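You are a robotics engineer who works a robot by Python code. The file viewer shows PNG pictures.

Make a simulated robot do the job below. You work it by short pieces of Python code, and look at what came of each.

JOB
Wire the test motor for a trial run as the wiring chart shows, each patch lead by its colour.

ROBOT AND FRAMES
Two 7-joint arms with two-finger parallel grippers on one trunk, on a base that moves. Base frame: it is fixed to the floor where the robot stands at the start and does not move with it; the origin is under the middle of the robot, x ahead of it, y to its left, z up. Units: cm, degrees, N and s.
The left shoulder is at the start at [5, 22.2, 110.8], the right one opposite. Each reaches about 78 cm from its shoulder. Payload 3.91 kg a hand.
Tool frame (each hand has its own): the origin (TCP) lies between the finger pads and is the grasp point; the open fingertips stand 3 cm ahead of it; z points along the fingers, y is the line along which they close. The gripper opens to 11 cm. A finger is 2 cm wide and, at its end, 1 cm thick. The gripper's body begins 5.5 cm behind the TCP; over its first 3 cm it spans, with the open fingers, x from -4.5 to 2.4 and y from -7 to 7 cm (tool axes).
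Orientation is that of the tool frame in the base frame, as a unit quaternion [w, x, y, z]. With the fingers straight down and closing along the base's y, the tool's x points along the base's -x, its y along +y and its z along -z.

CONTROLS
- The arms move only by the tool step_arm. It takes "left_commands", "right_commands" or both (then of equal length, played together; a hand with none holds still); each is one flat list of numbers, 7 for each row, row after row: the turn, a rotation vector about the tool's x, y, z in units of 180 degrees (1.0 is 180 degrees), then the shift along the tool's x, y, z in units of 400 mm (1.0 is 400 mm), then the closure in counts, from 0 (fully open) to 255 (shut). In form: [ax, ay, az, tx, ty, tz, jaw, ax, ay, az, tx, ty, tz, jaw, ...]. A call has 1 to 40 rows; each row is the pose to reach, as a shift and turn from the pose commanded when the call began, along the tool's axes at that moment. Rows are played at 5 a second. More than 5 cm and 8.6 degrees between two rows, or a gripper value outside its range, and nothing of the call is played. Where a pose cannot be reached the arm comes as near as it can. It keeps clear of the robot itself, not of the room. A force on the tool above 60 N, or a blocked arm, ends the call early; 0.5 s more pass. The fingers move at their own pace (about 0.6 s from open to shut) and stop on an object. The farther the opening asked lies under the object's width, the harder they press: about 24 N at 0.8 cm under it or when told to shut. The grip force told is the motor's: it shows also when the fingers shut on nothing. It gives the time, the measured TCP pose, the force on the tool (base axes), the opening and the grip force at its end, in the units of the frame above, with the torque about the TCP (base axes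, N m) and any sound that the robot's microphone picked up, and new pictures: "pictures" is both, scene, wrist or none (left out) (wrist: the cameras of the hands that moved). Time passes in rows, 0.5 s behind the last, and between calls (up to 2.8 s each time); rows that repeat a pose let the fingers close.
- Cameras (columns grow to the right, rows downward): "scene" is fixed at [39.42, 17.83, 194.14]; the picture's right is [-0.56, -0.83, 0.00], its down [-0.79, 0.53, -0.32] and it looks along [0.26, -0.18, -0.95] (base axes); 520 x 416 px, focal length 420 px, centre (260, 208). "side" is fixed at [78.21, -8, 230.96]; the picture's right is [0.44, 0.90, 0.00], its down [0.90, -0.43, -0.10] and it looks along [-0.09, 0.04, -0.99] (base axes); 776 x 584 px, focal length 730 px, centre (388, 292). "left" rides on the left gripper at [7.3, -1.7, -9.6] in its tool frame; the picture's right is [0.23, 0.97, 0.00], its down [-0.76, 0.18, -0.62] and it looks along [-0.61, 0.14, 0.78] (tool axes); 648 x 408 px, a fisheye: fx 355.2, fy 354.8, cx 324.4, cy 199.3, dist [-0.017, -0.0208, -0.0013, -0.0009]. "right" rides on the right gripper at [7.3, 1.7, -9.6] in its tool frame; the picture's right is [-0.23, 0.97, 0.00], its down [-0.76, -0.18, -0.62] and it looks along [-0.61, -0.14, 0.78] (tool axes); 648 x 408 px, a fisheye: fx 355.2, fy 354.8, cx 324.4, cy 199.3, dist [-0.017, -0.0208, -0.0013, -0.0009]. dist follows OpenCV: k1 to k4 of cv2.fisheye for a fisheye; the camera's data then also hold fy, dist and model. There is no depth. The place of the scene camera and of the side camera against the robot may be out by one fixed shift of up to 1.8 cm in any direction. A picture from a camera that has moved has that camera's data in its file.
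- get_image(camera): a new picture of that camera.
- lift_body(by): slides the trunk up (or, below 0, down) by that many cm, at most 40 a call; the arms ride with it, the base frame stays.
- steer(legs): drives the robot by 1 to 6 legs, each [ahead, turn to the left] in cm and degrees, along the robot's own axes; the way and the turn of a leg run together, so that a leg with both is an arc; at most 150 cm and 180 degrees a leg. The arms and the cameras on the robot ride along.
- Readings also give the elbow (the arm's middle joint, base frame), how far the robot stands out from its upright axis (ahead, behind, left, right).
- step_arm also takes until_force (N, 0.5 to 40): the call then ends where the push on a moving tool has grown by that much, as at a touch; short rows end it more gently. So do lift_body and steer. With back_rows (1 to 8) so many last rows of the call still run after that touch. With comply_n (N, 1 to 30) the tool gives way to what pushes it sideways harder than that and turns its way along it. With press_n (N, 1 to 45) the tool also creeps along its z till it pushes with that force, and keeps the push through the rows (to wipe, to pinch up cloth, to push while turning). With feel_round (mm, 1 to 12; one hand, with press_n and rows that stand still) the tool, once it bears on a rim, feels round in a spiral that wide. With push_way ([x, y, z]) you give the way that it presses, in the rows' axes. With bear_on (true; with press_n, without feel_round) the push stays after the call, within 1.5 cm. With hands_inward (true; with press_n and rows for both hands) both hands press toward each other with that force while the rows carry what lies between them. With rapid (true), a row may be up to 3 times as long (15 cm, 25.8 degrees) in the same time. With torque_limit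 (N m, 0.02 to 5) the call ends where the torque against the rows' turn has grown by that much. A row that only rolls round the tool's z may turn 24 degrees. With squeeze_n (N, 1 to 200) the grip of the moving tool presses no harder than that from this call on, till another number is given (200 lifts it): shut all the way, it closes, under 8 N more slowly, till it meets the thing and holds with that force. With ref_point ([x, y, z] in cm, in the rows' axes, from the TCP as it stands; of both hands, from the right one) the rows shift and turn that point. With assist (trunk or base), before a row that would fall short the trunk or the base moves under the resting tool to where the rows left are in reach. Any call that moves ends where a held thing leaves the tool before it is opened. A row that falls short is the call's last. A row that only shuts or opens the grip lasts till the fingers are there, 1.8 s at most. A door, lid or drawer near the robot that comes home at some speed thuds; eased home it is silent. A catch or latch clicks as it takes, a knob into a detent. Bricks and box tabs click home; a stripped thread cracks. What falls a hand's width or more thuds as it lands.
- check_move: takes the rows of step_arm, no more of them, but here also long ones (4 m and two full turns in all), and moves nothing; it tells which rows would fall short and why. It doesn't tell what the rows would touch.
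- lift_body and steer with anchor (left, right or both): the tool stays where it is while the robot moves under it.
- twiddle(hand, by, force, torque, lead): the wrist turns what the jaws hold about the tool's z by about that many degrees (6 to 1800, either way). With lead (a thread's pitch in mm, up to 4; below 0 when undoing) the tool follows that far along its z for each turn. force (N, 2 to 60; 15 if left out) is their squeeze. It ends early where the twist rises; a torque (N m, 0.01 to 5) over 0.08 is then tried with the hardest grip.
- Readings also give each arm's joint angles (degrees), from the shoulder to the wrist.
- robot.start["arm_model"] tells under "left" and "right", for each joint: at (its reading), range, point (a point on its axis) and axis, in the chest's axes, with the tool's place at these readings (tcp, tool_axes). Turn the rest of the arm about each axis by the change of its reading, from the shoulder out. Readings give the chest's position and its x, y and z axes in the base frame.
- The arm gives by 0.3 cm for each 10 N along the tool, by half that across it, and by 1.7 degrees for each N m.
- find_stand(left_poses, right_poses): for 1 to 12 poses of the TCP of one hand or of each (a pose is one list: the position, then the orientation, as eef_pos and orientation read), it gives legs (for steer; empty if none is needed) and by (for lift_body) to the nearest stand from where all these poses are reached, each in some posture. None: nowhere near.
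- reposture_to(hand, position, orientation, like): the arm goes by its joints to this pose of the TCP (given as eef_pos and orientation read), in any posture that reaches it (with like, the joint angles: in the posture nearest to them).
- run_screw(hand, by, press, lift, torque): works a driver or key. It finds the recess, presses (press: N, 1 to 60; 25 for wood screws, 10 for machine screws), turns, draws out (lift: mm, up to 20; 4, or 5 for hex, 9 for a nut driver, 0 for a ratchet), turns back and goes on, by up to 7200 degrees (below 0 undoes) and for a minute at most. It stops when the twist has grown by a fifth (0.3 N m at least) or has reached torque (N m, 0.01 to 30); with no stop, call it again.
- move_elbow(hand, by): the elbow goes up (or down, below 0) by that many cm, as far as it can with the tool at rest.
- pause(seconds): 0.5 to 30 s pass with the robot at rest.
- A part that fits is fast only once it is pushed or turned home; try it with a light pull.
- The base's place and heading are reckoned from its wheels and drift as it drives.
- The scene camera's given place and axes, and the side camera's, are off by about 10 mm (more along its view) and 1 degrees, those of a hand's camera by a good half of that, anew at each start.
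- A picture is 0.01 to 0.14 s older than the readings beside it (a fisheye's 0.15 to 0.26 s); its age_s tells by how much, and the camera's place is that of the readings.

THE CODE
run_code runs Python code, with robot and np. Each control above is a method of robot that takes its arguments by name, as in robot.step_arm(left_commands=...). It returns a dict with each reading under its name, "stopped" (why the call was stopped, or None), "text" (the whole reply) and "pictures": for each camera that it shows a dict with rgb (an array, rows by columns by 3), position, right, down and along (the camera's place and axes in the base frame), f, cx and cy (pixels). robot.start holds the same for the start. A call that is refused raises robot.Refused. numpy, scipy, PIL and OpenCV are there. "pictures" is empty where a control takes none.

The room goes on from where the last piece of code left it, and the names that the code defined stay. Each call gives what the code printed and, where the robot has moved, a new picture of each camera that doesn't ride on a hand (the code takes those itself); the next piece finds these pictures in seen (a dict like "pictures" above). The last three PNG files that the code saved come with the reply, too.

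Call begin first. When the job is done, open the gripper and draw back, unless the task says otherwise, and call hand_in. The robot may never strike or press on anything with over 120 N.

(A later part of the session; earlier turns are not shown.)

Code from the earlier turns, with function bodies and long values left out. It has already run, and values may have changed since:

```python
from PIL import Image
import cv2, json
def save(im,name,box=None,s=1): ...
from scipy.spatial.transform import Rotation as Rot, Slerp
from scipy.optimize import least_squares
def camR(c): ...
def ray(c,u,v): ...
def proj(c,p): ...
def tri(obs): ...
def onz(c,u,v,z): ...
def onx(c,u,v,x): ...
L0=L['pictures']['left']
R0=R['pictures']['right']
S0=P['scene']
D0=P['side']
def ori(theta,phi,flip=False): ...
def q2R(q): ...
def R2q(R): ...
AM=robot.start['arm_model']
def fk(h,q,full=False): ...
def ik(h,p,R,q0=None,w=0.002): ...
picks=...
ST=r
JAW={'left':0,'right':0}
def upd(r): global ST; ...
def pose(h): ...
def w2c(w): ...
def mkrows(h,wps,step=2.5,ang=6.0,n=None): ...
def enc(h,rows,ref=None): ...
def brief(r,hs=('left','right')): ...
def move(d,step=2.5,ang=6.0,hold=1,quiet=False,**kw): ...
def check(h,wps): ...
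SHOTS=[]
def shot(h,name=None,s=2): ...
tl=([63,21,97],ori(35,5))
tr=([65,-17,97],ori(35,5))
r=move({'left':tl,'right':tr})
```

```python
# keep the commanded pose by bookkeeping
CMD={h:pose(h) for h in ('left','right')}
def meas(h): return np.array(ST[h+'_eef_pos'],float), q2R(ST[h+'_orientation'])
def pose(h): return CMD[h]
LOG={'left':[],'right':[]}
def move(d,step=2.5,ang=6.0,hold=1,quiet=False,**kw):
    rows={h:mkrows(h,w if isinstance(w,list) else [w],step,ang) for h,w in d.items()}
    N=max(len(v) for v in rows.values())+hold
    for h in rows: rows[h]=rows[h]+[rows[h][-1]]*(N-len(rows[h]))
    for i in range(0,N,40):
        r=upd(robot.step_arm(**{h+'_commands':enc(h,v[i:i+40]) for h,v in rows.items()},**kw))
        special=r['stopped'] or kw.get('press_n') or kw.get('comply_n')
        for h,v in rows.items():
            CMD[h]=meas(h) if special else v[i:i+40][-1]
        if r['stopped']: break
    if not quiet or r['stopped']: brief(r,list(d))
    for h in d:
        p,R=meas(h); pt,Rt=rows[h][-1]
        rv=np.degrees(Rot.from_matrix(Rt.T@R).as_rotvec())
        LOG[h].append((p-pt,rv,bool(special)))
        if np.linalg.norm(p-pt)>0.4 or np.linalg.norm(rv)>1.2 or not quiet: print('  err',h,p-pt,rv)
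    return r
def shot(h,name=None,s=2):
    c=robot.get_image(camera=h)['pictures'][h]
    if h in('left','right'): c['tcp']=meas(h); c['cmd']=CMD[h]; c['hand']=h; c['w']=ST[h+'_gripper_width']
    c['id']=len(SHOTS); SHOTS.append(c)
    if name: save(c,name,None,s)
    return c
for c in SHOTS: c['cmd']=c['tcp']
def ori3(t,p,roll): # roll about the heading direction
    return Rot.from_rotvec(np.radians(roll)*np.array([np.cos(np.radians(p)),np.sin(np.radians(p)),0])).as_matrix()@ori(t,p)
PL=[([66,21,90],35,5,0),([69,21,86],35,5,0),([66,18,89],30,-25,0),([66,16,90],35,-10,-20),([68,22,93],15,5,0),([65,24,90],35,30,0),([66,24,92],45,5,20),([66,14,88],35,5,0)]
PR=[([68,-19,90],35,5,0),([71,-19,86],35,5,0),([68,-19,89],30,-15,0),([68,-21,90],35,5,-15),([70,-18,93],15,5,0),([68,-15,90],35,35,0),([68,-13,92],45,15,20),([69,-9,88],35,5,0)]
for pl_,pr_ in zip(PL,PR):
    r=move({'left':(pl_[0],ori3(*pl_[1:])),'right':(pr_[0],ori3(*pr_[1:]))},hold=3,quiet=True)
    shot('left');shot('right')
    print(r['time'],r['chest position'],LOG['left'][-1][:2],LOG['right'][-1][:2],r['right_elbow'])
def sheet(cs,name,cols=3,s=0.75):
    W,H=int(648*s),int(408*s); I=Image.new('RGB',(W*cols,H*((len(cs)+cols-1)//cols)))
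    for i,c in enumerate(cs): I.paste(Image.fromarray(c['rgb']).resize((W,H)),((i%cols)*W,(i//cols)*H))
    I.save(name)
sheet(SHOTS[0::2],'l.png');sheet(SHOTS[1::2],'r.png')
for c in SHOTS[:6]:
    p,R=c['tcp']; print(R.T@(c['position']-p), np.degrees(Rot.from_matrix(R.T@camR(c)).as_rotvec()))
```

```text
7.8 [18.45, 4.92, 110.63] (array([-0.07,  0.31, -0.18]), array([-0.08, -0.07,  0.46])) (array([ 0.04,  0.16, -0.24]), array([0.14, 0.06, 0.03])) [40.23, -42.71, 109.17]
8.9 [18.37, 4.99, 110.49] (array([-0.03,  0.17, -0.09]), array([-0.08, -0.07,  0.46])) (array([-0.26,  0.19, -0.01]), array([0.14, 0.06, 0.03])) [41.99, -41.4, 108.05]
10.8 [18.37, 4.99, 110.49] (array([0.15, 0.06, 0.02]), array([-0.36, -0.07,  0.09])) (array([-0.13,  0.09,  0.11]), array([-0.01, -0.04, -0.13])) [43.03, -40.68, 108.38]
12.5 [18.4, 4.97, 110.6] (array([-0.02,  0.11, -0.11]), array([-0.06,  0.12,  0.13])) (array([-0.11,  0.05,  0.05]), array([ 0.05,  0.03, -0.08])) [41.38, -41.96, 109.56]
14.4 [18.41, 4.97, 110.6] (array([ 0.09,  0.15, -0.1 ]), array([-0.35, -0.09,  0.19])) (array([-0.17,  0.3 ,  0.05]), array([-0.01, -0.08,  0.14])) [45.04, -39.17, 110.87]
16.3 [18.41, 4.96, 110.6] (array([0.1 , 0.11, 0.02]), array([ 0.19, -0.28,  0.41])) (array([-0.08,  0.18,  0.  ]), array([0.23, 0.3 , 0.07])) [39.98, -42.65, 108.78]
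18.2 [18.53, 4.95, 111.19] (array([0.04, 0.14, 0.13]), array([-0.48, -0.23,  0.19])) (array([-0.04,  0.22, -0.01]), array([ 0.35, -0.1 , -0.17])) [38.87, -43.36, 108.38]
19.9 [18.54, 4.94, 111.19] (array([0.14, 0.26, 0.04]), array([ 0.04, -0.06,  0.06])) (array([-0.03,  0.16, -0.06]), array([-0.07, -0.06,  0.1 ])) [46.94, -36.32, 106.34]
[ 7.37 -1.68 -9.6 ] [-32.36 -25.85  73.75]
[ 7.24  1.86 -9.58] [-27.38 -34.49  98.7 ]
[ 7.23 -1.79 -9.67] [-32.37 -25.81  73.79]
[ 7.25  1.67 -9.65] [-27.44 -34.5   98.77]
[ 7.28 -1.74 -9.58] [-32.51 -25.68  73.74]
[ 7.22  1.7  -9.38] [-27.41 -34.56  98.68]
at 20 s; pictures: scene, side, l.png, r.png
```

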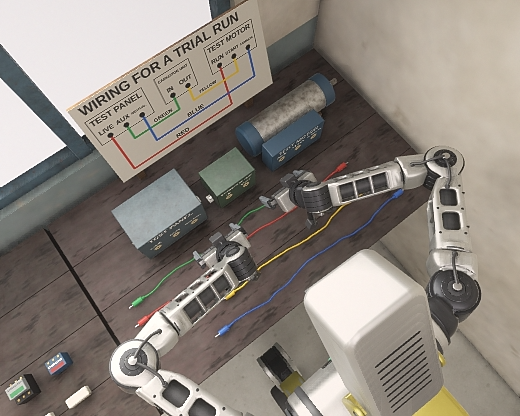

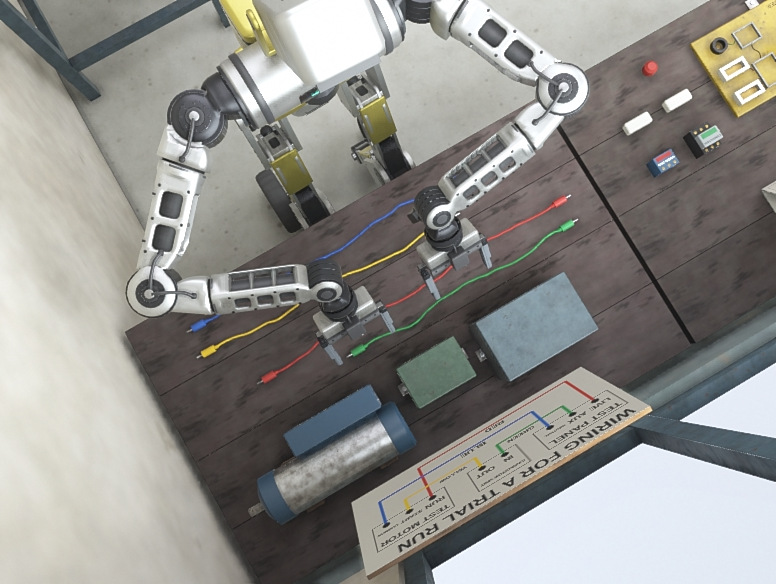

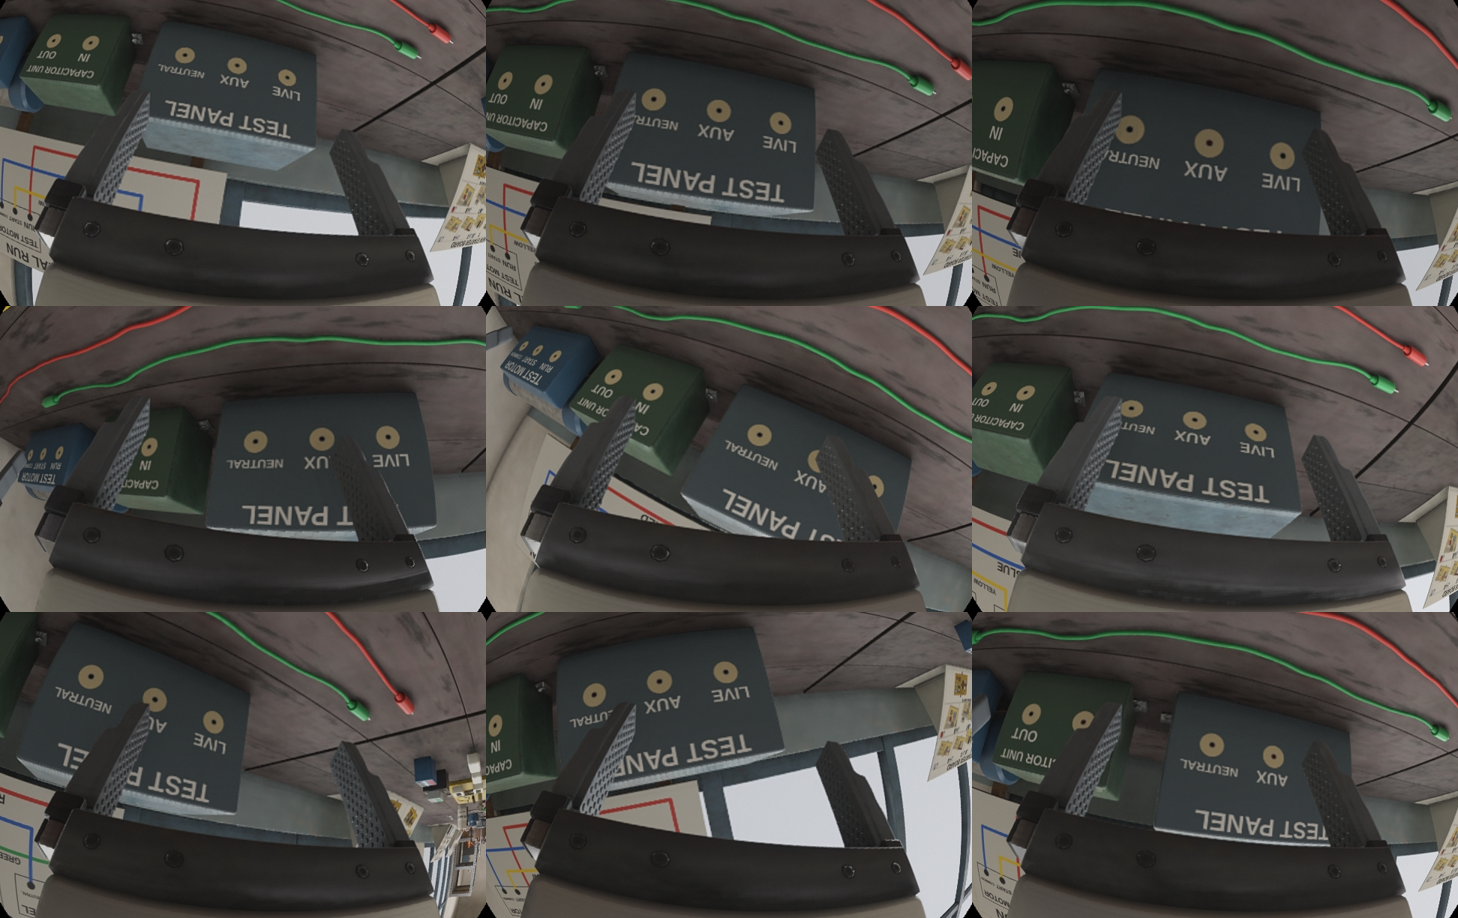

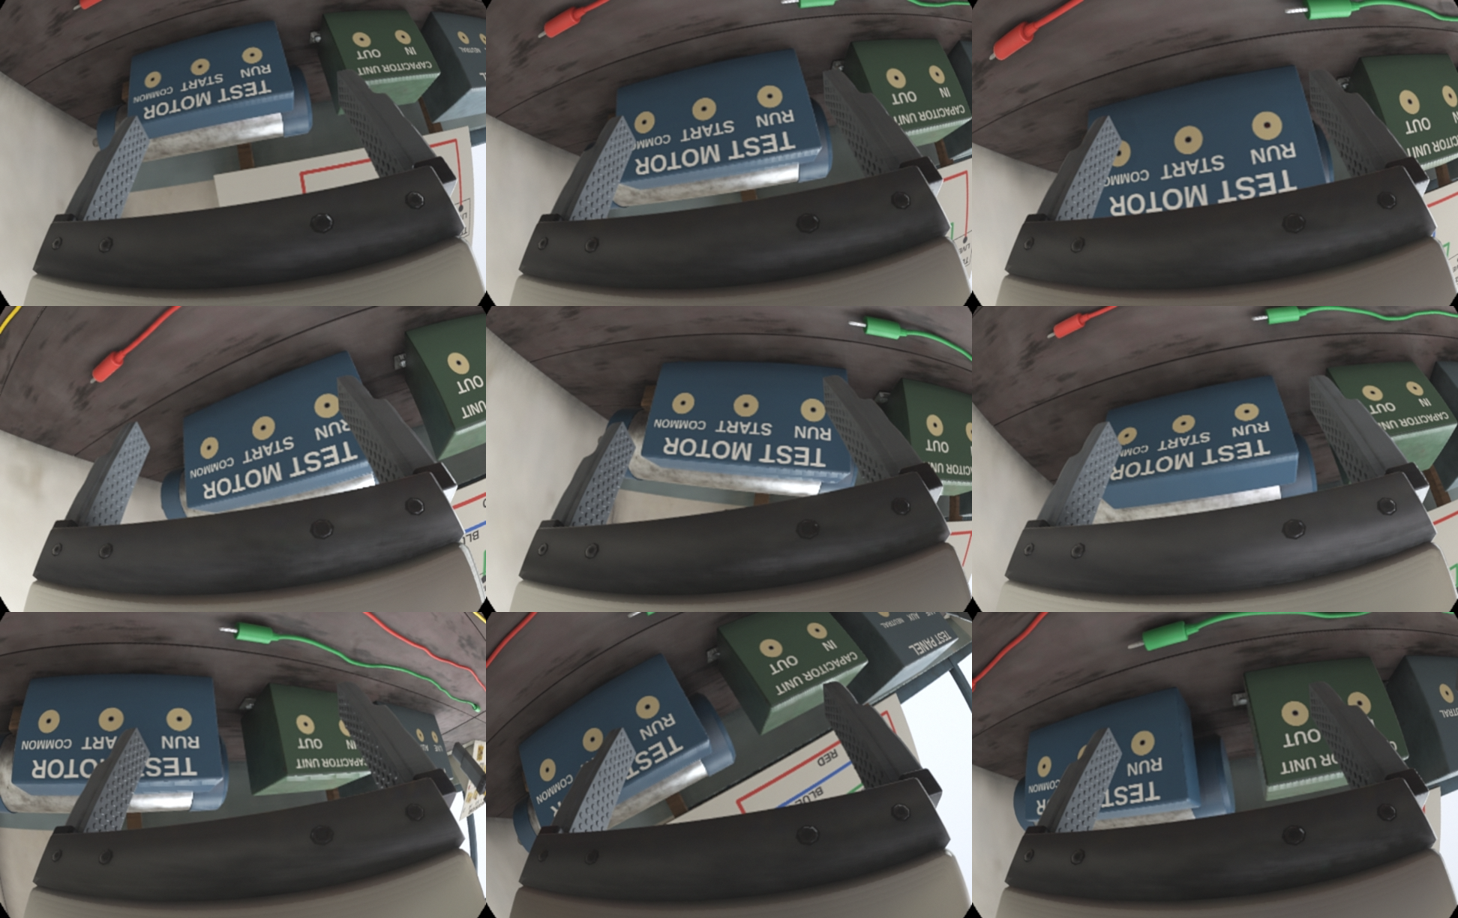

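```python
from scipy import ndimage as ndi
def discs(c):
    im=c['rgb'].astype(float); r_,g_,b_=im[...,0],im[...,1],im[...,2]
    m=(r_-b_>22)&(r_>g_*0.98)&(g_>r_*0.78)&(r_>70)&(b_>0.45*r_)&(b_<0.8*r_)
    f=ndi.binary_fill_holes(m); lab,n=ndi.label(f); out=[]
    for i in range(1,n+1):
        k=lab==i; A=k.sum()
        if A<60 or A>9000: continue
        ys,xs=np.nonzero(k); C=np.cov(np.array([xs,ys])); ev=np.linalg.eigvalsh(C)
        fill=A/(4*np.pi*np.sqrt(ev[0]*ev[1]))
        if fill<0.96 or ev[0]/ev[1]<0.15: continue
        cx,cy=xs.mean(),ys.mean()
        # dark hole
        yy,xx=np.mgrid[:im.shape[0],:im.shape[1]]
        d=np.stack([xx-cx,yy-cy],-1); md=np.einsum('...i,ij,...j',d,np.linalg.inv(C),d)
        inner=md<(0.5*2)**2
        lum=im.mean(-1); ref=np.median(lum[k]); w=np.clip(ref*0.7-lum,0,None)*inner
        if w.sum()<10: continue
        hx,hy=(w*xx).sum()/w.sum(),(w*yy).sum()/w.sum()
        out.append((cx,cy,hx,hy,np.sqrt(ev[1])*2,fill))
    return out
SK={'LIVE':[75.9,27.4,83.],'AUX':[76.4,21.4,83],'NEU':[76.9,15.4,83],'IN':[78,3.4,83],'OUT':[78.4,-2.5,83],'RUN':[79.3,-15.5,83],'START':[79.7,-21.5,83],'COM':[80.2,-27.5,83]}
SK={k:np.array(v,float) for k,v in SK.items()}
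OBS=[]
for c in SHOTS:
    ds=discs(c); s=''
    for d in ds:
        o,dv=ray(c,d[0],d[1])
        dist={k:np.linalg.norm(np.cross(v-o,dv)) for k,v in SK.items()}
        k=min(dist,key=dist.get)
        off=np.hypot(d[0]-d[2],d[1]-d[3])
        s+=f' {k}({dist[k]:.1f},{off:.1f})'
        if dist[k]<2.8 and off<0.9: OBS.append((c['id'],k,(d[0]+d[2])/2,(d[1]+d[3])/2))
    print(c['id'],s)
# nominal mounts
NOM={}
for h in ('left','right'):
    cs=[c for c in SHOTS if c['hand']==h]
    NOM[h]=(np.mean([c['tcp'][1].T@(c['position']-c['tcp'][0]) for c in cs],0),Rot.from_matrix(np.array([c['tcp'][1].T@camR(c) for c in cs])).mean().as_matrix())
    print(h,NOM[h])
def toolof(c,mode):
    if mode=='cam':
        t,Rm=NOM[c['hand']]; R=camR(c)@Rm.T; return c['position']-R@t,R
    return c[mode]
def mkcam(c,cal,mode='cam',off=None):
    p,R=toolof(c,mode); t,Rm=NOM[c['hand']]; x=cal[c['hand']]
    Rc=R@Rm@Rot.from_rotvec(np.radians(x[3:6])).as_matrix()
    d=dict(c); d['position']=p+R@(t+x[:3]); d['right'],d['down'],d['along']=Rc.T; return d
names=list(SK)
def fit(mode):
    def un(x): return {'left':x[:6],'right':x[6:12]},{k:x[12+3*i:15+3*i] for i,k in enumerate(names)}
    def f(x):
        cal,S=un(x); cams={i:mkcam(SHOTS[i],cal,mode) for i in set(o[0] for o in OBS)}
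        return np.r_[np.concatenate([proj(cams[i],S[k])-[u,v] for i,k,u,v in OBS]),x[:12]*1.0]
    s=least_squares(f,np.r_[np.zeros(12),np.concatenate([SK[k] for k in names])],loss='soft_l1')
    print(mode,'rms',np.sqrt(np.mean(s.fun[:-12]**2)),s.x[:12]); cal,S=un(s.x)
    for k in names: print('  ',k,S[k])
    return cal,S,s
res={m:fit(m) for m in ('cam','cmd','tcp')}
```

```text
0  OUT(0.1,0.5) IN(0.2,0.4) NEU(0.6,0.4) AUX(0.6,0.4) LIVE(0.6,0.5)
1  IN(1.6,0.6) OUT(1.5,0.6) NEU(1.4,0.5) RUN(1.3,0.6) START(1.3,0.5) COM(1.3,0.5)
2  OUT(0.4,0.6) IN(0.4,0.6) NEU(0.8,0.6) AUX(0.9,0.5) LIVE(0.8,0.5)
3  IN(1.6,0.6) OUT(1.4,0.7) RUN(1.1,0.6) START(1.0,0.5) COM(1.1,0.6)
4  IN(0.4,0.7) NEU(1.0,1.1) AUX(1.0,0.4) LIVE(0.9,0.7)
5  IN(1.5,0.7) OUT(1.4,0.7) RUN(1.0,0.8) START(0.8,0.6)
6  LIVE(0.6,0.6) AUX(0.6,0.5) NEU(0.6,0.5) IN(0.2,0.6) RUN(0.6,0.3)
7  OUT(1.7,0.8) RUN(1.3,0.7) START(1.2,0.6) COM(1.2,0.5)
8  RUN(0.4,0.4) OUT(0.3,0.7) IN(0.5,0.5) NEU(0.9,0.5)
9  COM(0.9,0.5) START(0.8,0.6) RUN(0.9,0.5) OUT(1.1,0.6)
10  OUT(0.2,0.6) IN(0.3,0.7) NEU(0.8,0.8) AUX(0.8,0.7) LIVE(0.8,0.6)
11  IN(1.6,0.7) OUT(1.4,0.7) RUN(1.2,0.9) START(1.2,0.8) COM(1.2,0.7)
12  NEU(1.1,0.6) AUX(1.2,0.2) LIVE(1.1,0.7)
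13  START(0.7,0.7) RUN(0.8,0.8) COM(0.8,0.7) OUT(1.0,0.6) AUX(0.8,0.4)
14  LIVE(0.8,0.6) AUX(0.8,0.4) NEU(0.7,0.6) IN(0.5,0.5)
15  IN(1.6,0.6) OUT(1.4,0.6) RUN(1.1,0.6) START(1.0,0.7) COM(1.0,0.6)
16  OUT(0.6,0.7) IN(0.6,2.6) NEU(1.0,0.4) AUX(1.0,0.6)
17  NEU(1.2,0.6) OUT(1.0,0.7) RUN(0.9,0.6) COM(1.2,0.5)
left (array([ 7.28, -1.68, -9.62]), array([[ 0.23, -0.76, -0.61],
       [ 0.97,  0.18,  0.14],
       [-0.  , -0.62,  0.78]]))
right (array([ 7.18,  1.73, -9.5 ]), array([[-0.23, -0.76, -0.61],
       [ 0.97, -0.18, -0.14],
       [-0.  , -0.62,  0.78]]))
cam rms 0.8611060657250728 [ 0.4  -0.85  0.01 -0.43  1.31  0.83 -0.66  0.56  0.11 -0.4  -0.11  0.39]
   LIVE [75.56 27.99 83.17]
   AUX [75.86 21.95 83.22]
   NEU [76.19 16.01 83.26]
   IN [76.96  4.19 83.23]
   OUT [77.44 -1.73 83.19]
   RUN [ 78.41 -14.68  83.08]
   START [ 78.9  -20.74  83.  ]
   COM [ 79.01 -26.71  83.16]
cmd rms 0.934983280834523 [ 0.63 -0.27  0.17 -0.22  0.38  0.68 -0.44  0.39  0.28 -0.39  0.11  0.3 ]
   LIVE [75.23 27.94 82.97]
   AUX [75.72 21.99 82.94]
   NEU [76.21 15.97 82.9 ]
   IN [76.93  3.98 83.05]
   OUT [77.3  -2.02 83.02]
   RUN [ 78.04 -14.94  83.08]
   START [ 78.49 -20.87  83.04]
   COM [ 78.88 -26.83  83.01]
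tcp rms 0.5417311515198625 [ 0.41 -0.68 -0.02 -0.22  0.63  0.82 -0.6   0.24  0.16 -0.24  0.07  0.57]
   LIVE [75.48 27.83 83.21]
   AUX [75.87 21.85 83.2 ]
   NEU [76.21 15.87 83.21]
   IN [76.93  3.93 83.19]
   OUT [77.32 -2.   83.16]
   RUN [ 78.08 -14.93  83.14]
   START [ 78.49 -20.88  83.1 ]
   COM [ 78.9  -26.87  83.04]
at 20 s; pictures: none, as the robot has not moved
```

```python
ids=sorted(set(o[0] for o in OBS))
def camfrom(c,p,R,cal):
    t,Rm=NOM[c['hand']]; x=cal[c['hand']]
    Rc=R@Rm@Rot.from_rotvec(np.radians(x[3:6])).as_matrix()
    d=dict(c); d['position']=p+R@(t+x[:3]); d['right'],d['down'],d['along']=Rc.T; return d
def fit2():
    def un(x):
        return {'left':x[:6],'right':x[6:12]},{k:x[12+3*i:15+3*i] for i,k in enumerate(names)},x[36:].reshape(-1,6)
    def f(x):
        cal,S,D=un(x); cams={}
        for j,i in enumerate(ids):
            c=SHOTS[i]; p,R=c['tcp']; cams[i]=camfrom(c,p+D[j,:3],Rot.from_rotvec(np.radians(D[j,3:])).as_matrix()@R,cal)
        e=np.concatenate([proj(cams[i],S[k])-[u,v] for i,k,u,v in OBS])/0.15
        return np.r_[e,x[:12]/0.6,(D[:,:3]/0.05).ravel(),(D[:,3:]/0.1).ravel()]
    S0_=res['tcp'][1]
    s=least_squares(f,np.r_[res['tcp'][2].x[:12],np.concatenate([S0_[k] for k in names]),np.zeros(6*len(ids))],max_nfev=15)
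    cal,S,D=un(s.x); print('px rms',np.sqrt(np.mean(s.fun[:2*len(OBS)]**2))*0.15,cal)
    sd=np.sqrt(np.diag(np.linalg.inv(s.jac.T@s.jac))); print('sd',sd[:18])
    for k in names: print('  ',k,S[k])
    print(D.std(0))
    for j,i in enumerate(ids):
        c=SHOTS[i]; pt=c['tcp'][0]+D[j,:3]
        print(i,'true-tcp',D[j],'true-cam',pt-toolof(c,'cam')[0],'true-cmd',pt-c['cmd'][0])
    return cal,S
CAL,SK=fit2()
def cam(c): return camfrom(c,*c['tcp'],CAL)
def toolcam(c): return camfrom(c,np.zeros(3),np.eye(3),CAL)
from PIL import ImageDraw
def overlay(c,pts,name,box=None,s=3,camd=None):
    I=Image.fromarray(c['rgb']); box=box or (0,0,I.width,I.height)
    I=I.crop(box); I=I.resize((int(I.width*s),int(I.height*s)),Image.BICUBIC); d=ImageDraw.Draw(I)
    for p in pts:
        u,v=proj(camd or cam(c),p); u=(u+0.5-box[0])*s; v=(v+0.5-box[1])*s
        d.line([u-5,v,u+5,v],fill=(255,0,255));d.line([u,v-5,u,v+5],fill=(255,0,255))
    if name: I.save(name)
    return I
ft=[[x,y,3] for x in(-1,1) for y in(-5.5,5.5)]
overlay(SHOTS[0],ft,'l.png',(100,60,580,300),3,toolcam(SHOTS[0]));overlay(SHOTS[1],ft,'r.png',(100,60,580,300),3,toolcam(SHOTS[1]))
save(SHOTS[4],'a.png',(270,150,360,230),10)
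```

```text
px rms 0.04612499067433789 {'left': array([ 0.47, -0.52,  0.02, -0.11,  0.52,  0.75]), 'right': array([-0.5 ,  0.4 ,  0.2 , -0.41, -0.01,  0.39])}
sd [0.08 0.07 0.07 0.13 0.13 0.11 0.08 0.07 0.07 0.13 0.12 0.1  0.09 0.08 0.09 0.08 0.07 0.08]
   LIVE [75.45 27.93 83.09]
   AUX [75.8  21.94 83.1 ]
   NEU [76.15 15.97 83.1 ]
   IN [76.88  4.03 83.1 ]
   OUT [77.25 -1.92 83.1 ]
   RUN [ 78.06 -14.83  83.08]
   START [ 78.43 -20.79  83.07]
   COM [ 78.79 -26.75  83.08]
[0.04 0.04 0.04 0.04 0.03 0.04]
0 true-tcp [-0.03  0.06  0.06 -0.   -0.03 -0.02] true-cam [0.03 0.09 0.13] true-cmd [-0.03  0.06  0.06]
1 true-tcp [-0.03  0.07 -0.02  0.01  0.04  0.05] true-cam [ 0.08 -0.05 -0.04] true-cmd [-0.03  0.07 -0.02]
2 true-tcp [ 0.   -0.07  0.06 -0.01 -0.04 -0.04] true-cam [-0.02  0.06 -0.01] true-cmd [-0.07  0.24 -0.12]
3 true-tcp [-0.03 -0.01  0.08  0.   -0.05 -0.01] true-cam [ 0.11  0.05 -0.01] true-cmd [ 0.01  0.15 -0.16]
4 true-tcp [ 0.11 -0.03 -0.03 -0.01 -0.01  0.02] true-cam [ 0.08  0.01 -0.  ] true-cmd [ 0.08  0.14 -0.12]
5 true-tcp [-0.03 -0.04  0.    0.02  0.01 -0.04] true-cam [-0.08 -0.02  0.12] true-cmd [-0.29  0.15 -0.01]
6 true-tcp [ 0.01 -0.01 -0.04  0.02  0.02 -0.07] true-cam [0.01 0.01 0.06] true-cmd [ 0.16  0.05 -0.02]
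7 true-tcp [ 0.04 -0.05 -0.05  0.04  0.03 -0.02] true-cam [ 0.08 -0.08  0.09] true-cmd [-0.09  0.04  0.06]
8 true-tcp [ 0.05  0.01 -0.01  0.04 -0.01  0.08] true-cam [-0.02 -0.11  0.02] true-cmd [ 0.03  0.12 -0.12]
9 true-tcp [ 0.06  0.05  0.02 -0.12 -0.05  0.05] true-cam [-0.11  0.08 -0.03] true-cmd [-0.05  0.1   0.07]
10 true-tcp [-0.06  0.    0.05  0.01  0.01  0.06] true-cam [-0.06  0.06 -0.12] true-cmd [ 0.03  0.15 -0.05]
11 true-tcp [-0.03 -0.05  0.01 -0.04  0.02  0.  ] true-cam [-0.05 -0.01 -0.09] true-cmd [-0.2   0.25  0.06]
12 true-tcp [-0.04  0.01  0.   -0.01  0.01  0.04] true-cam [ 0.03 -0.07  0.05] true-cmd [0.06 0.12 0.02]
13 true-tcp [ 0.01  0.01 -0.03  0.04  0.02  0.04] true-cam [-0.06  0.07 -0.02] true-cmd [-0.07  0.19 -0.03]
14 true-tcp [ 0.02 -0.01 -0.07  0.07  0.04 -0.03] true-cam [-0.   -0.04 -0.03] true-cmd [0.06 0.13 0.06]
15 true-tcp [-0.02  0.01 -0.06  0.09  0.06 -0.02] true-cam [-0.01 -0.16 -0.07] true-cmd [-0.06  0.23 -0.07]
16 true-tcp [-0.07  0.03 -0.02 -0.05  0.03 -0.01] true-cam [-0.08 -0.   -0.07] true-cmd [0.07 0.29 0.02]
17 true-tcp [ 0.01  0.02  0.05 -0.03 -0.04 -0.01] true-cam [-0.02  0.07 -0.03] true-cmd [-0.02  0.18 -0.01]
at 20 s; pictures: l.png, r.png, a.png
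```

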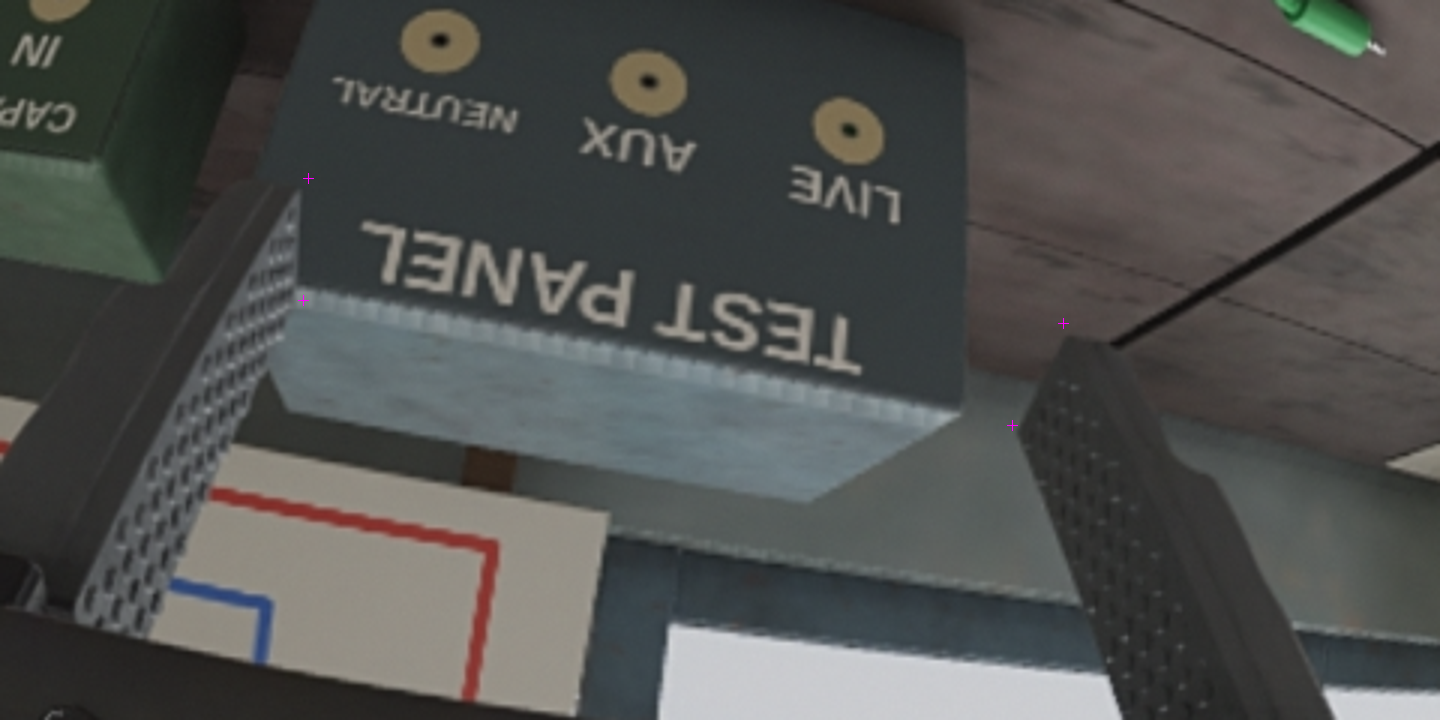

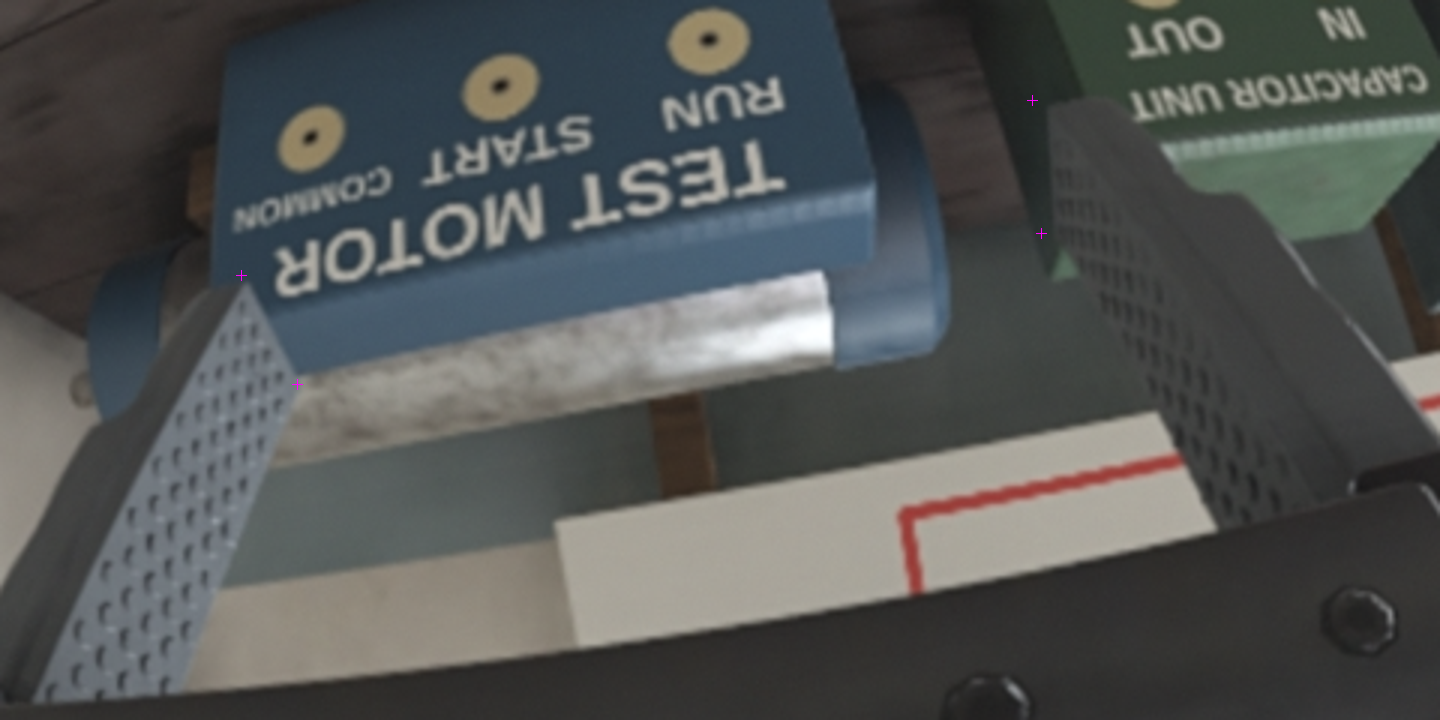

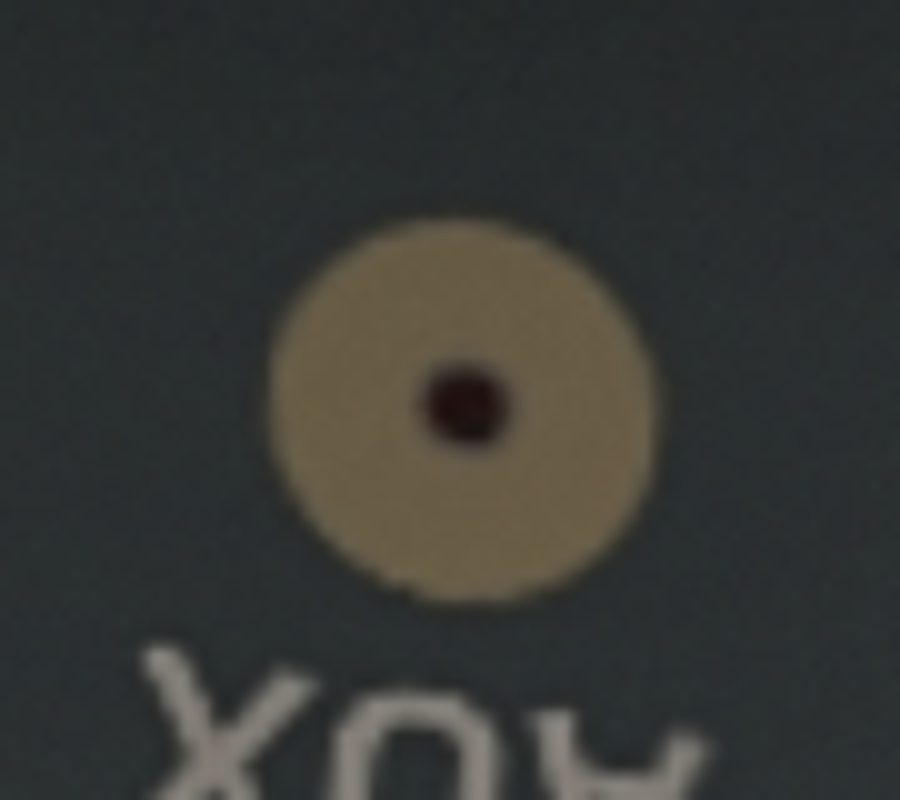

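```python
PSI=3.45
def grip_pose(pt,phi,theta=32,depth=2.0):
    R=ori(theta,phi); return np.array(pt,float)-depth*R[:,2],R
gl=onz(cam(SHOTS[0]),1088/2,135/2,77.9); print(gl)
gr=onz(cam(SHOTS[17]),(1163-972)/.75,(635-612)/.75,77.9); print(gr)
wl=[([62,22,93],ori(30,30)),([64,30,91],ori(25,60)),grip_pose(gl+[0,0,7],90,32)]
wr=[([66,-8,93],ori(30,-20)),grip_pose(gr+[-3,0,9],-50,25)]
check('left',wl);check('right',wr)
r=move({'left':wl,'right':wr},hold=3)
a=shot('left','l.png');b=shot('right','r.png')
```

```text
[67.49 41.59 77.9 ]
[ 71.44 -10.86  77.9 ]
every row is in reach
every row is in reach
l t 24.0 pos [67.61, 40.63, 86.7] F [-0.5, -0.2, 0.1] M [0.0, 0.02, -0.02] w 10.99 g 0.0 q [88.1, 37.8, -103.2, 81.6, -114.3, 96.4, -49.6] elb [44.26, 46.36, 110.06]
r t 24.0 pos [67.79, -9.98, 88.61] F [-0.3, 0.8, 0.3] M [0.0, -0.01, 0.02] w 11.0 g 0.1 q [75.2, 35.8, -81.3, 102.2, -123.7, 104.8, -62.9] elb [51.34, -30.37, 105.18]
  >> left joints allow a turn about the tool's z of: [120.0, -230.0] | right joints allow a turn about the tool's z of: [240.0, -110.0]
  err left [0.12 0.1  0.1 ] [ 0.2  -0.51  0.11]
  err right [-0.1   0.23 -0.1 ] [ 0.17 -0.05 -0.  ]
at 24 s; pictures: scene, side, l.png, r.png
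```

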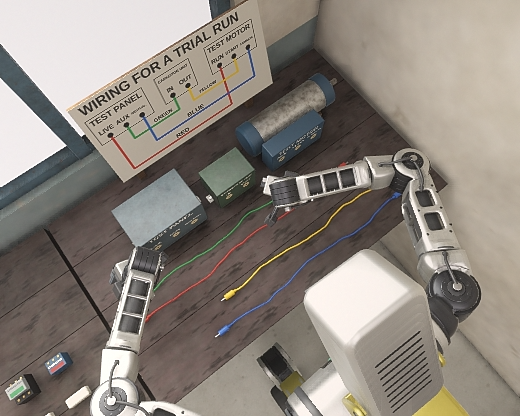

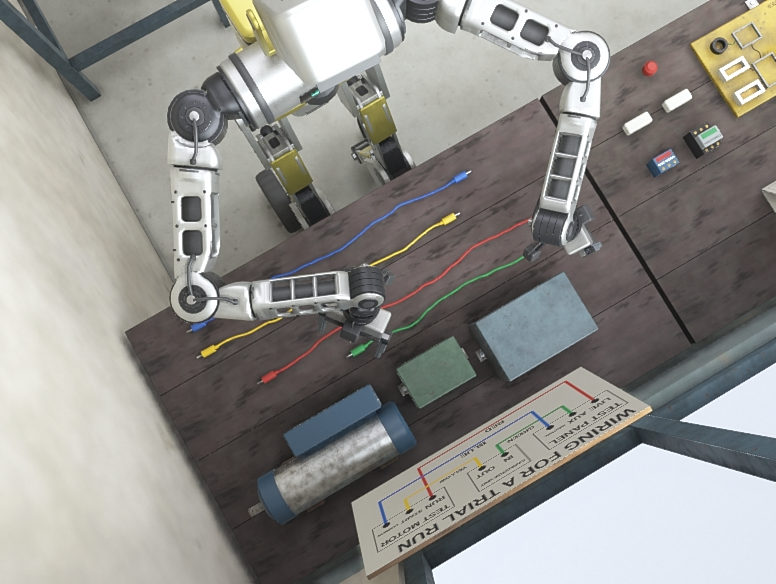

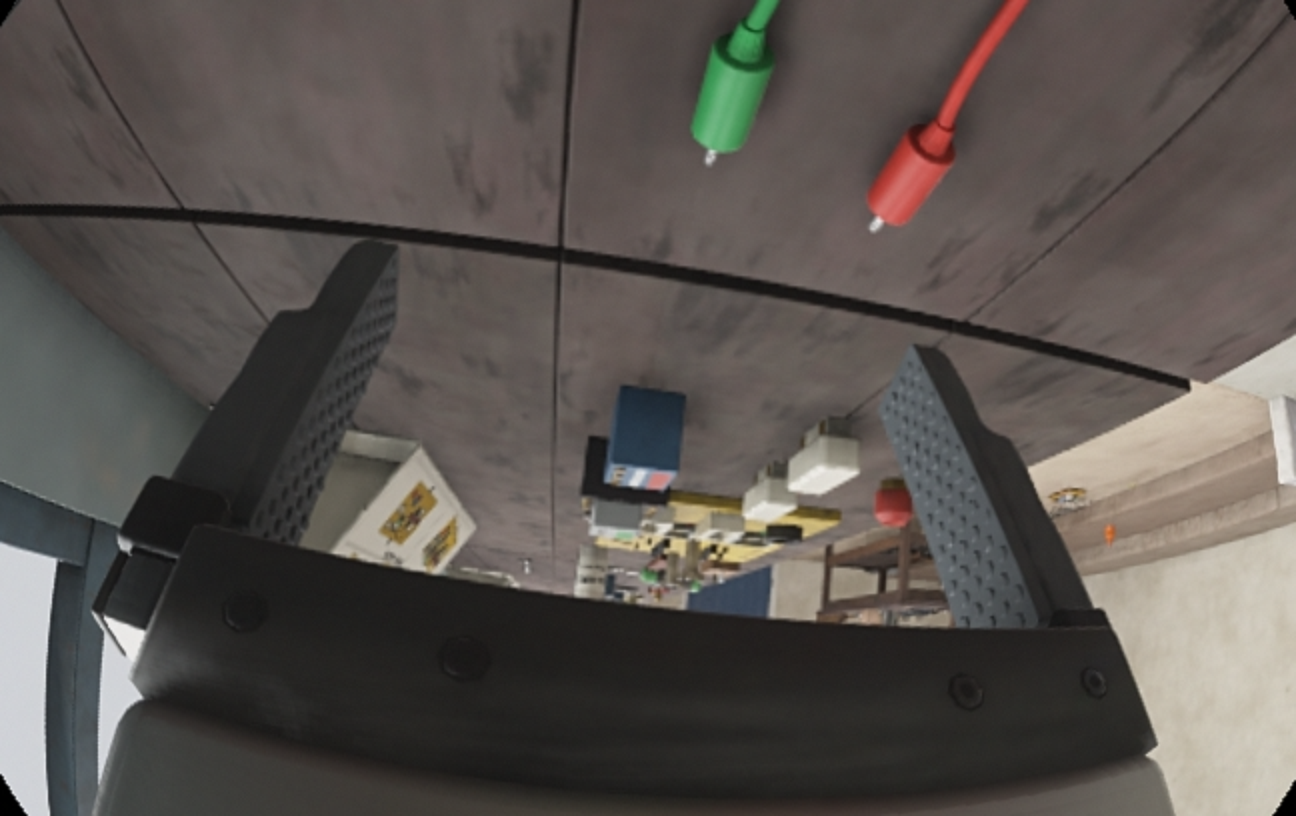

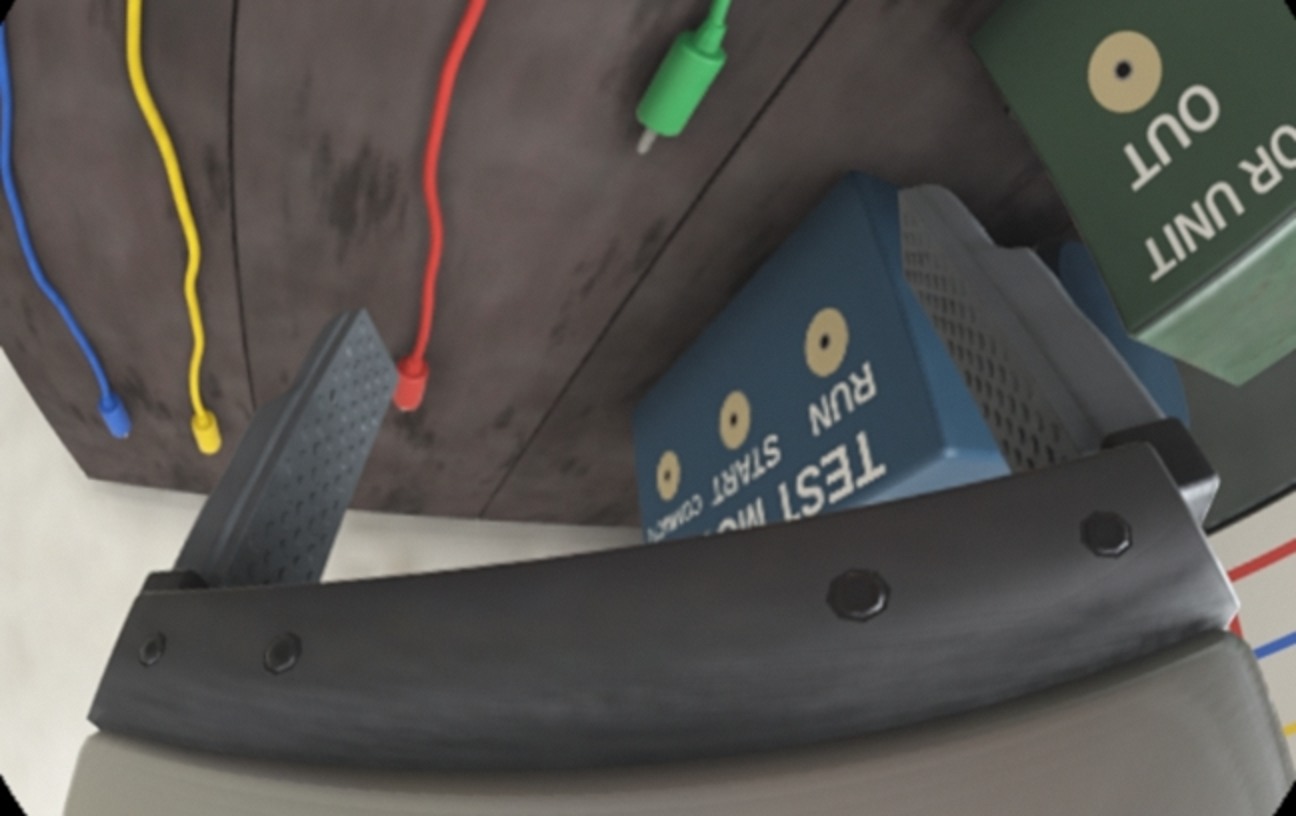

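```python
import skimage
```

```text
Traceback (most recent call last):
  File "code10", line 2, in <module>
    import skimage
ModuleNotFoundError: No module named 'skimage'
at 24 s; pictures: none, as the robot has not moved
```

```python
def score(im,col):
    im=im.astype(float); r_,g_,b_=im[...,0],im[...,1],im[...,2]
    if col=='g': return g_-np.maximum(r_,b_)*0.5-np.minimum(r_,b_)*0.5
    if col=='r': return r_-(g_+b_)/2
    if col=='y': return (r_+g_)/2-b_
    if col=='b': return b_-r_
def contour(c,col,ctr,rad,U=4):
    H,W=c['rgb'].shape[:2]
    x0,y0=int(max(0,ctr[0]-rad)),int(max(0,ctr[1]-rad)); x1,y1=int(min(W,ctr[0]+rad)),int(min(H,ctr[1]+rad))
    im=c['rgb'][y0:y1,x0:x1]
    s=cv2.resize(score(im,col).astype(np.float32),None,fx=U,fy=U,interpolation=cv2.INTER_CUBIC)
    s=cv2.GaussianBlur(s,(0,0),U*0.5)
    lo=np.percentile(s,30); mx=ndi.maximum_filter(s,7*U); top=np.percentile(s,99.5)
    m=((s>(lo+mx)/2)&(s>lo+0.25*(top-lo))).astype(np.uint8)
    cs,_=cv2.findContours(m,cv2.RETR_EXTERNAL,cv2.CHAIN_APPROX_NONE)
    if not cs: return np.zeros((0,2))
    p=np.concatenate([k[:,0] for k in cs if len(k)>20*U] or [np.zeros((0,2))]).astype(float)
    p=p[(p[:,0]>1)&(p[:,1]>1)&(p[:,0]<m.shape[1]-2)&(p[:,1]<m.shape[0]-2)][::4]
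    return (p+0.5)/U-0.5+[x0,y0]
def axis(yaw,pitch):
    y,p=np.radians([yaw,pitch]); return np.array([np.cos(y)*np.cos(p),np.sin(y)*np.cos(p),np.sin(p)])
TH=np.linspace(0,2*np.pi,40,endpoint=False)
def ring(c0,a,r):
    u=np.cross(a,[0,0,1.]) if abs(a[2])<0.95 else np.cross(a,[0,1.,0]); u/=np.linalg.norm(u); v=np.cross(a,u)
    return c0+r*(np.cos(TH)[:,None]*u+np.sin(TH)[:,None]*v)
from scipy.spatial import ConvexHull
def hull(cd,pts):
    return ConvexHull(proj(cd,pts))
def sdist(Hl,p): return (p@Hl.equations[:,:2].T+Hl.equations[:,2]).max(1)
def bodypts(c0,a,r,Lb): return np.r_[ring(c0+a*Lb/2,a,r),ring(c0-a*Lb/2,a,r)]
def bootpts(c0,a,r,Lb): return np.r_[ring(c0-a*Lb/2,a,0.55),ring(c0-a*(Lb/2+1.5),a,0.7)]
def fitplug(cs,col,x0,free=(0,1,2,3,4,5,6),cams=None,tol=(14,7,3.5,2),verbose=True,occ=None):
    # x: centre xyz, yaw, pitch, r, L
    x=np.array(x0,float); cams=cams or [cam(c) for c in cs]; free=list(free)
    for T in tol:
        a=axis(x[3],x[4]); sel=[]
        for j,(c,cd) in enumerate(zip(cs,cams)):
            Hb=hull(cd,bodypts(x[:3],a,x[5],x[6])); ctr=Hb.points.mean(0); rad=np.abs(Hb.points-ctr).max()+T+12
            p=contour(c,col,ctr,rad)
            if len(p):
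                d=sdist(Hb,p); db=sdist(hull(cd,bootpts(x[:3],a,x[5],x[6])),p)
                k=(np.abs(d)<T)&(db>1)
                if occ is not None: k&=~occ(c,cd,p)
                p=p[k]
            sel.append(p)
        def f(z):
            y=x.copy(); y[free]=z; a=axis(y[3],y[4]); B=bodypts(y[:3],a,y[5],y[6])
            return np.concatenate([sdist(hull(cd,B),p) for cd,p in zip(cams,sel) if len(p)])
        s=least_squares(f,x[free],loss='soft_l1',f_scale=0.7,diff_step=None,x_scale=np.array([1,1,1,20,20,1,1.])[free]); x[free]=s.x
    if verbose: print('plug',x,'rms',round(np.sqrt(np.mean(s.fun**2)),2),[len(p) for p in sel])
    return x,sel
LP=1.5
def showplug(cs,x,name,sel=None,cams=None,size=420,cols=3,extra=()):
    cams=cams or [cam(c) for c in cs]; a=axis(x[3],x[4]); ims=[]
    for j,(c,cd) in enumerate(zip(cs,cams)):
        Hb=hull(cd,bodypts(x[:3],a,x[5],x[6])); ctr=Hb.points.mean(0); rad=int(np.abs(Hb.points-ctr).max()*1.9+6)
        box=(int(ctr[0])-rad,int(ctr[1])-rad,int(ctr[0])+rad,int(ctr[1])+rad); s=size/(2*rad)
        I=Image.fromarray(c['rgb']).crop(box).resize((size,size),Image.BICUBIC); d=ImageDraw.Draw(I)
        T=lambda p:[tuple(q) for q in (np.atleast_2d(p)+0.5-box[:2])*s]
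        v=T(Hb.points[Hb.vertices]); d.line(v+v[:1],fill=(255,0,255))
        for e in [x[:3]+a*(x[6]/2+LP)]+list(extra):
            u,w=T(proj(cd,e))[0]; d.line([u-6,w,u+6,w],fill=(0,255,255)); d.line([u,w-6,u,w+6],fill=(0,255,255))
        if sel: 
            for q in (T(sel[j]) if len(sel[j]) else []): d.point(q,fill=(255,255,255))
        ims.append(I)
    cols=min(cols,len(ims)); S=Image.new('RGB',(size*cols,size*((len(ims)+cols-1)//cols)))
    for i,I in enumerate(ims): S.paste(I,((i%cols)*size,(i//cols)*size))
    S.save(name)
cs=[SHOTS[i] for i in (0,2,4,10,12,18)]
p,_=tri([(cam(SHOTS[0]),544,67.5),(cam(SHOTS[18]),366,48)]);print(p,_)
gL,sel=fitplug(cs,'g',[*p,92,0,0.85,3.2]); showplug(cs,gL,'l.png',sel)
cs2=[SHOTS[i] for i in (9,11,13,17,19)]
p,_=tri([(cam(SHOTS[17]),(1163-972)/.75,(635-612)/.75),(cam(SHOTS[19]),340,43)]);print(p,_)
gR,sel=fitplug(cs2,'g',[*p,-85,0,0.85,3.2]); showplug(cs2,gR,'r.png',sel)
```

```text
[66.81 40.57 78.83] [[-0.1, -0.2], [-0.1, 0.4]]
plug [67.38 30.98 77.34 93.08  7.6   0.64 22.13] rms 1.01 [139, 139, 128, 135, 89, 108]
[ 70.96 -10.77  78.46] [[-0.4, 0.9], [-0.2, -0.9]]
plug [ 70.76 -10.51  78.74 -82.69  -3.98   0.68   2.7 ] rms 0.81 [102, 87, 98, 130, 96]
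at 24 s; pictures: l.png, r.png
```

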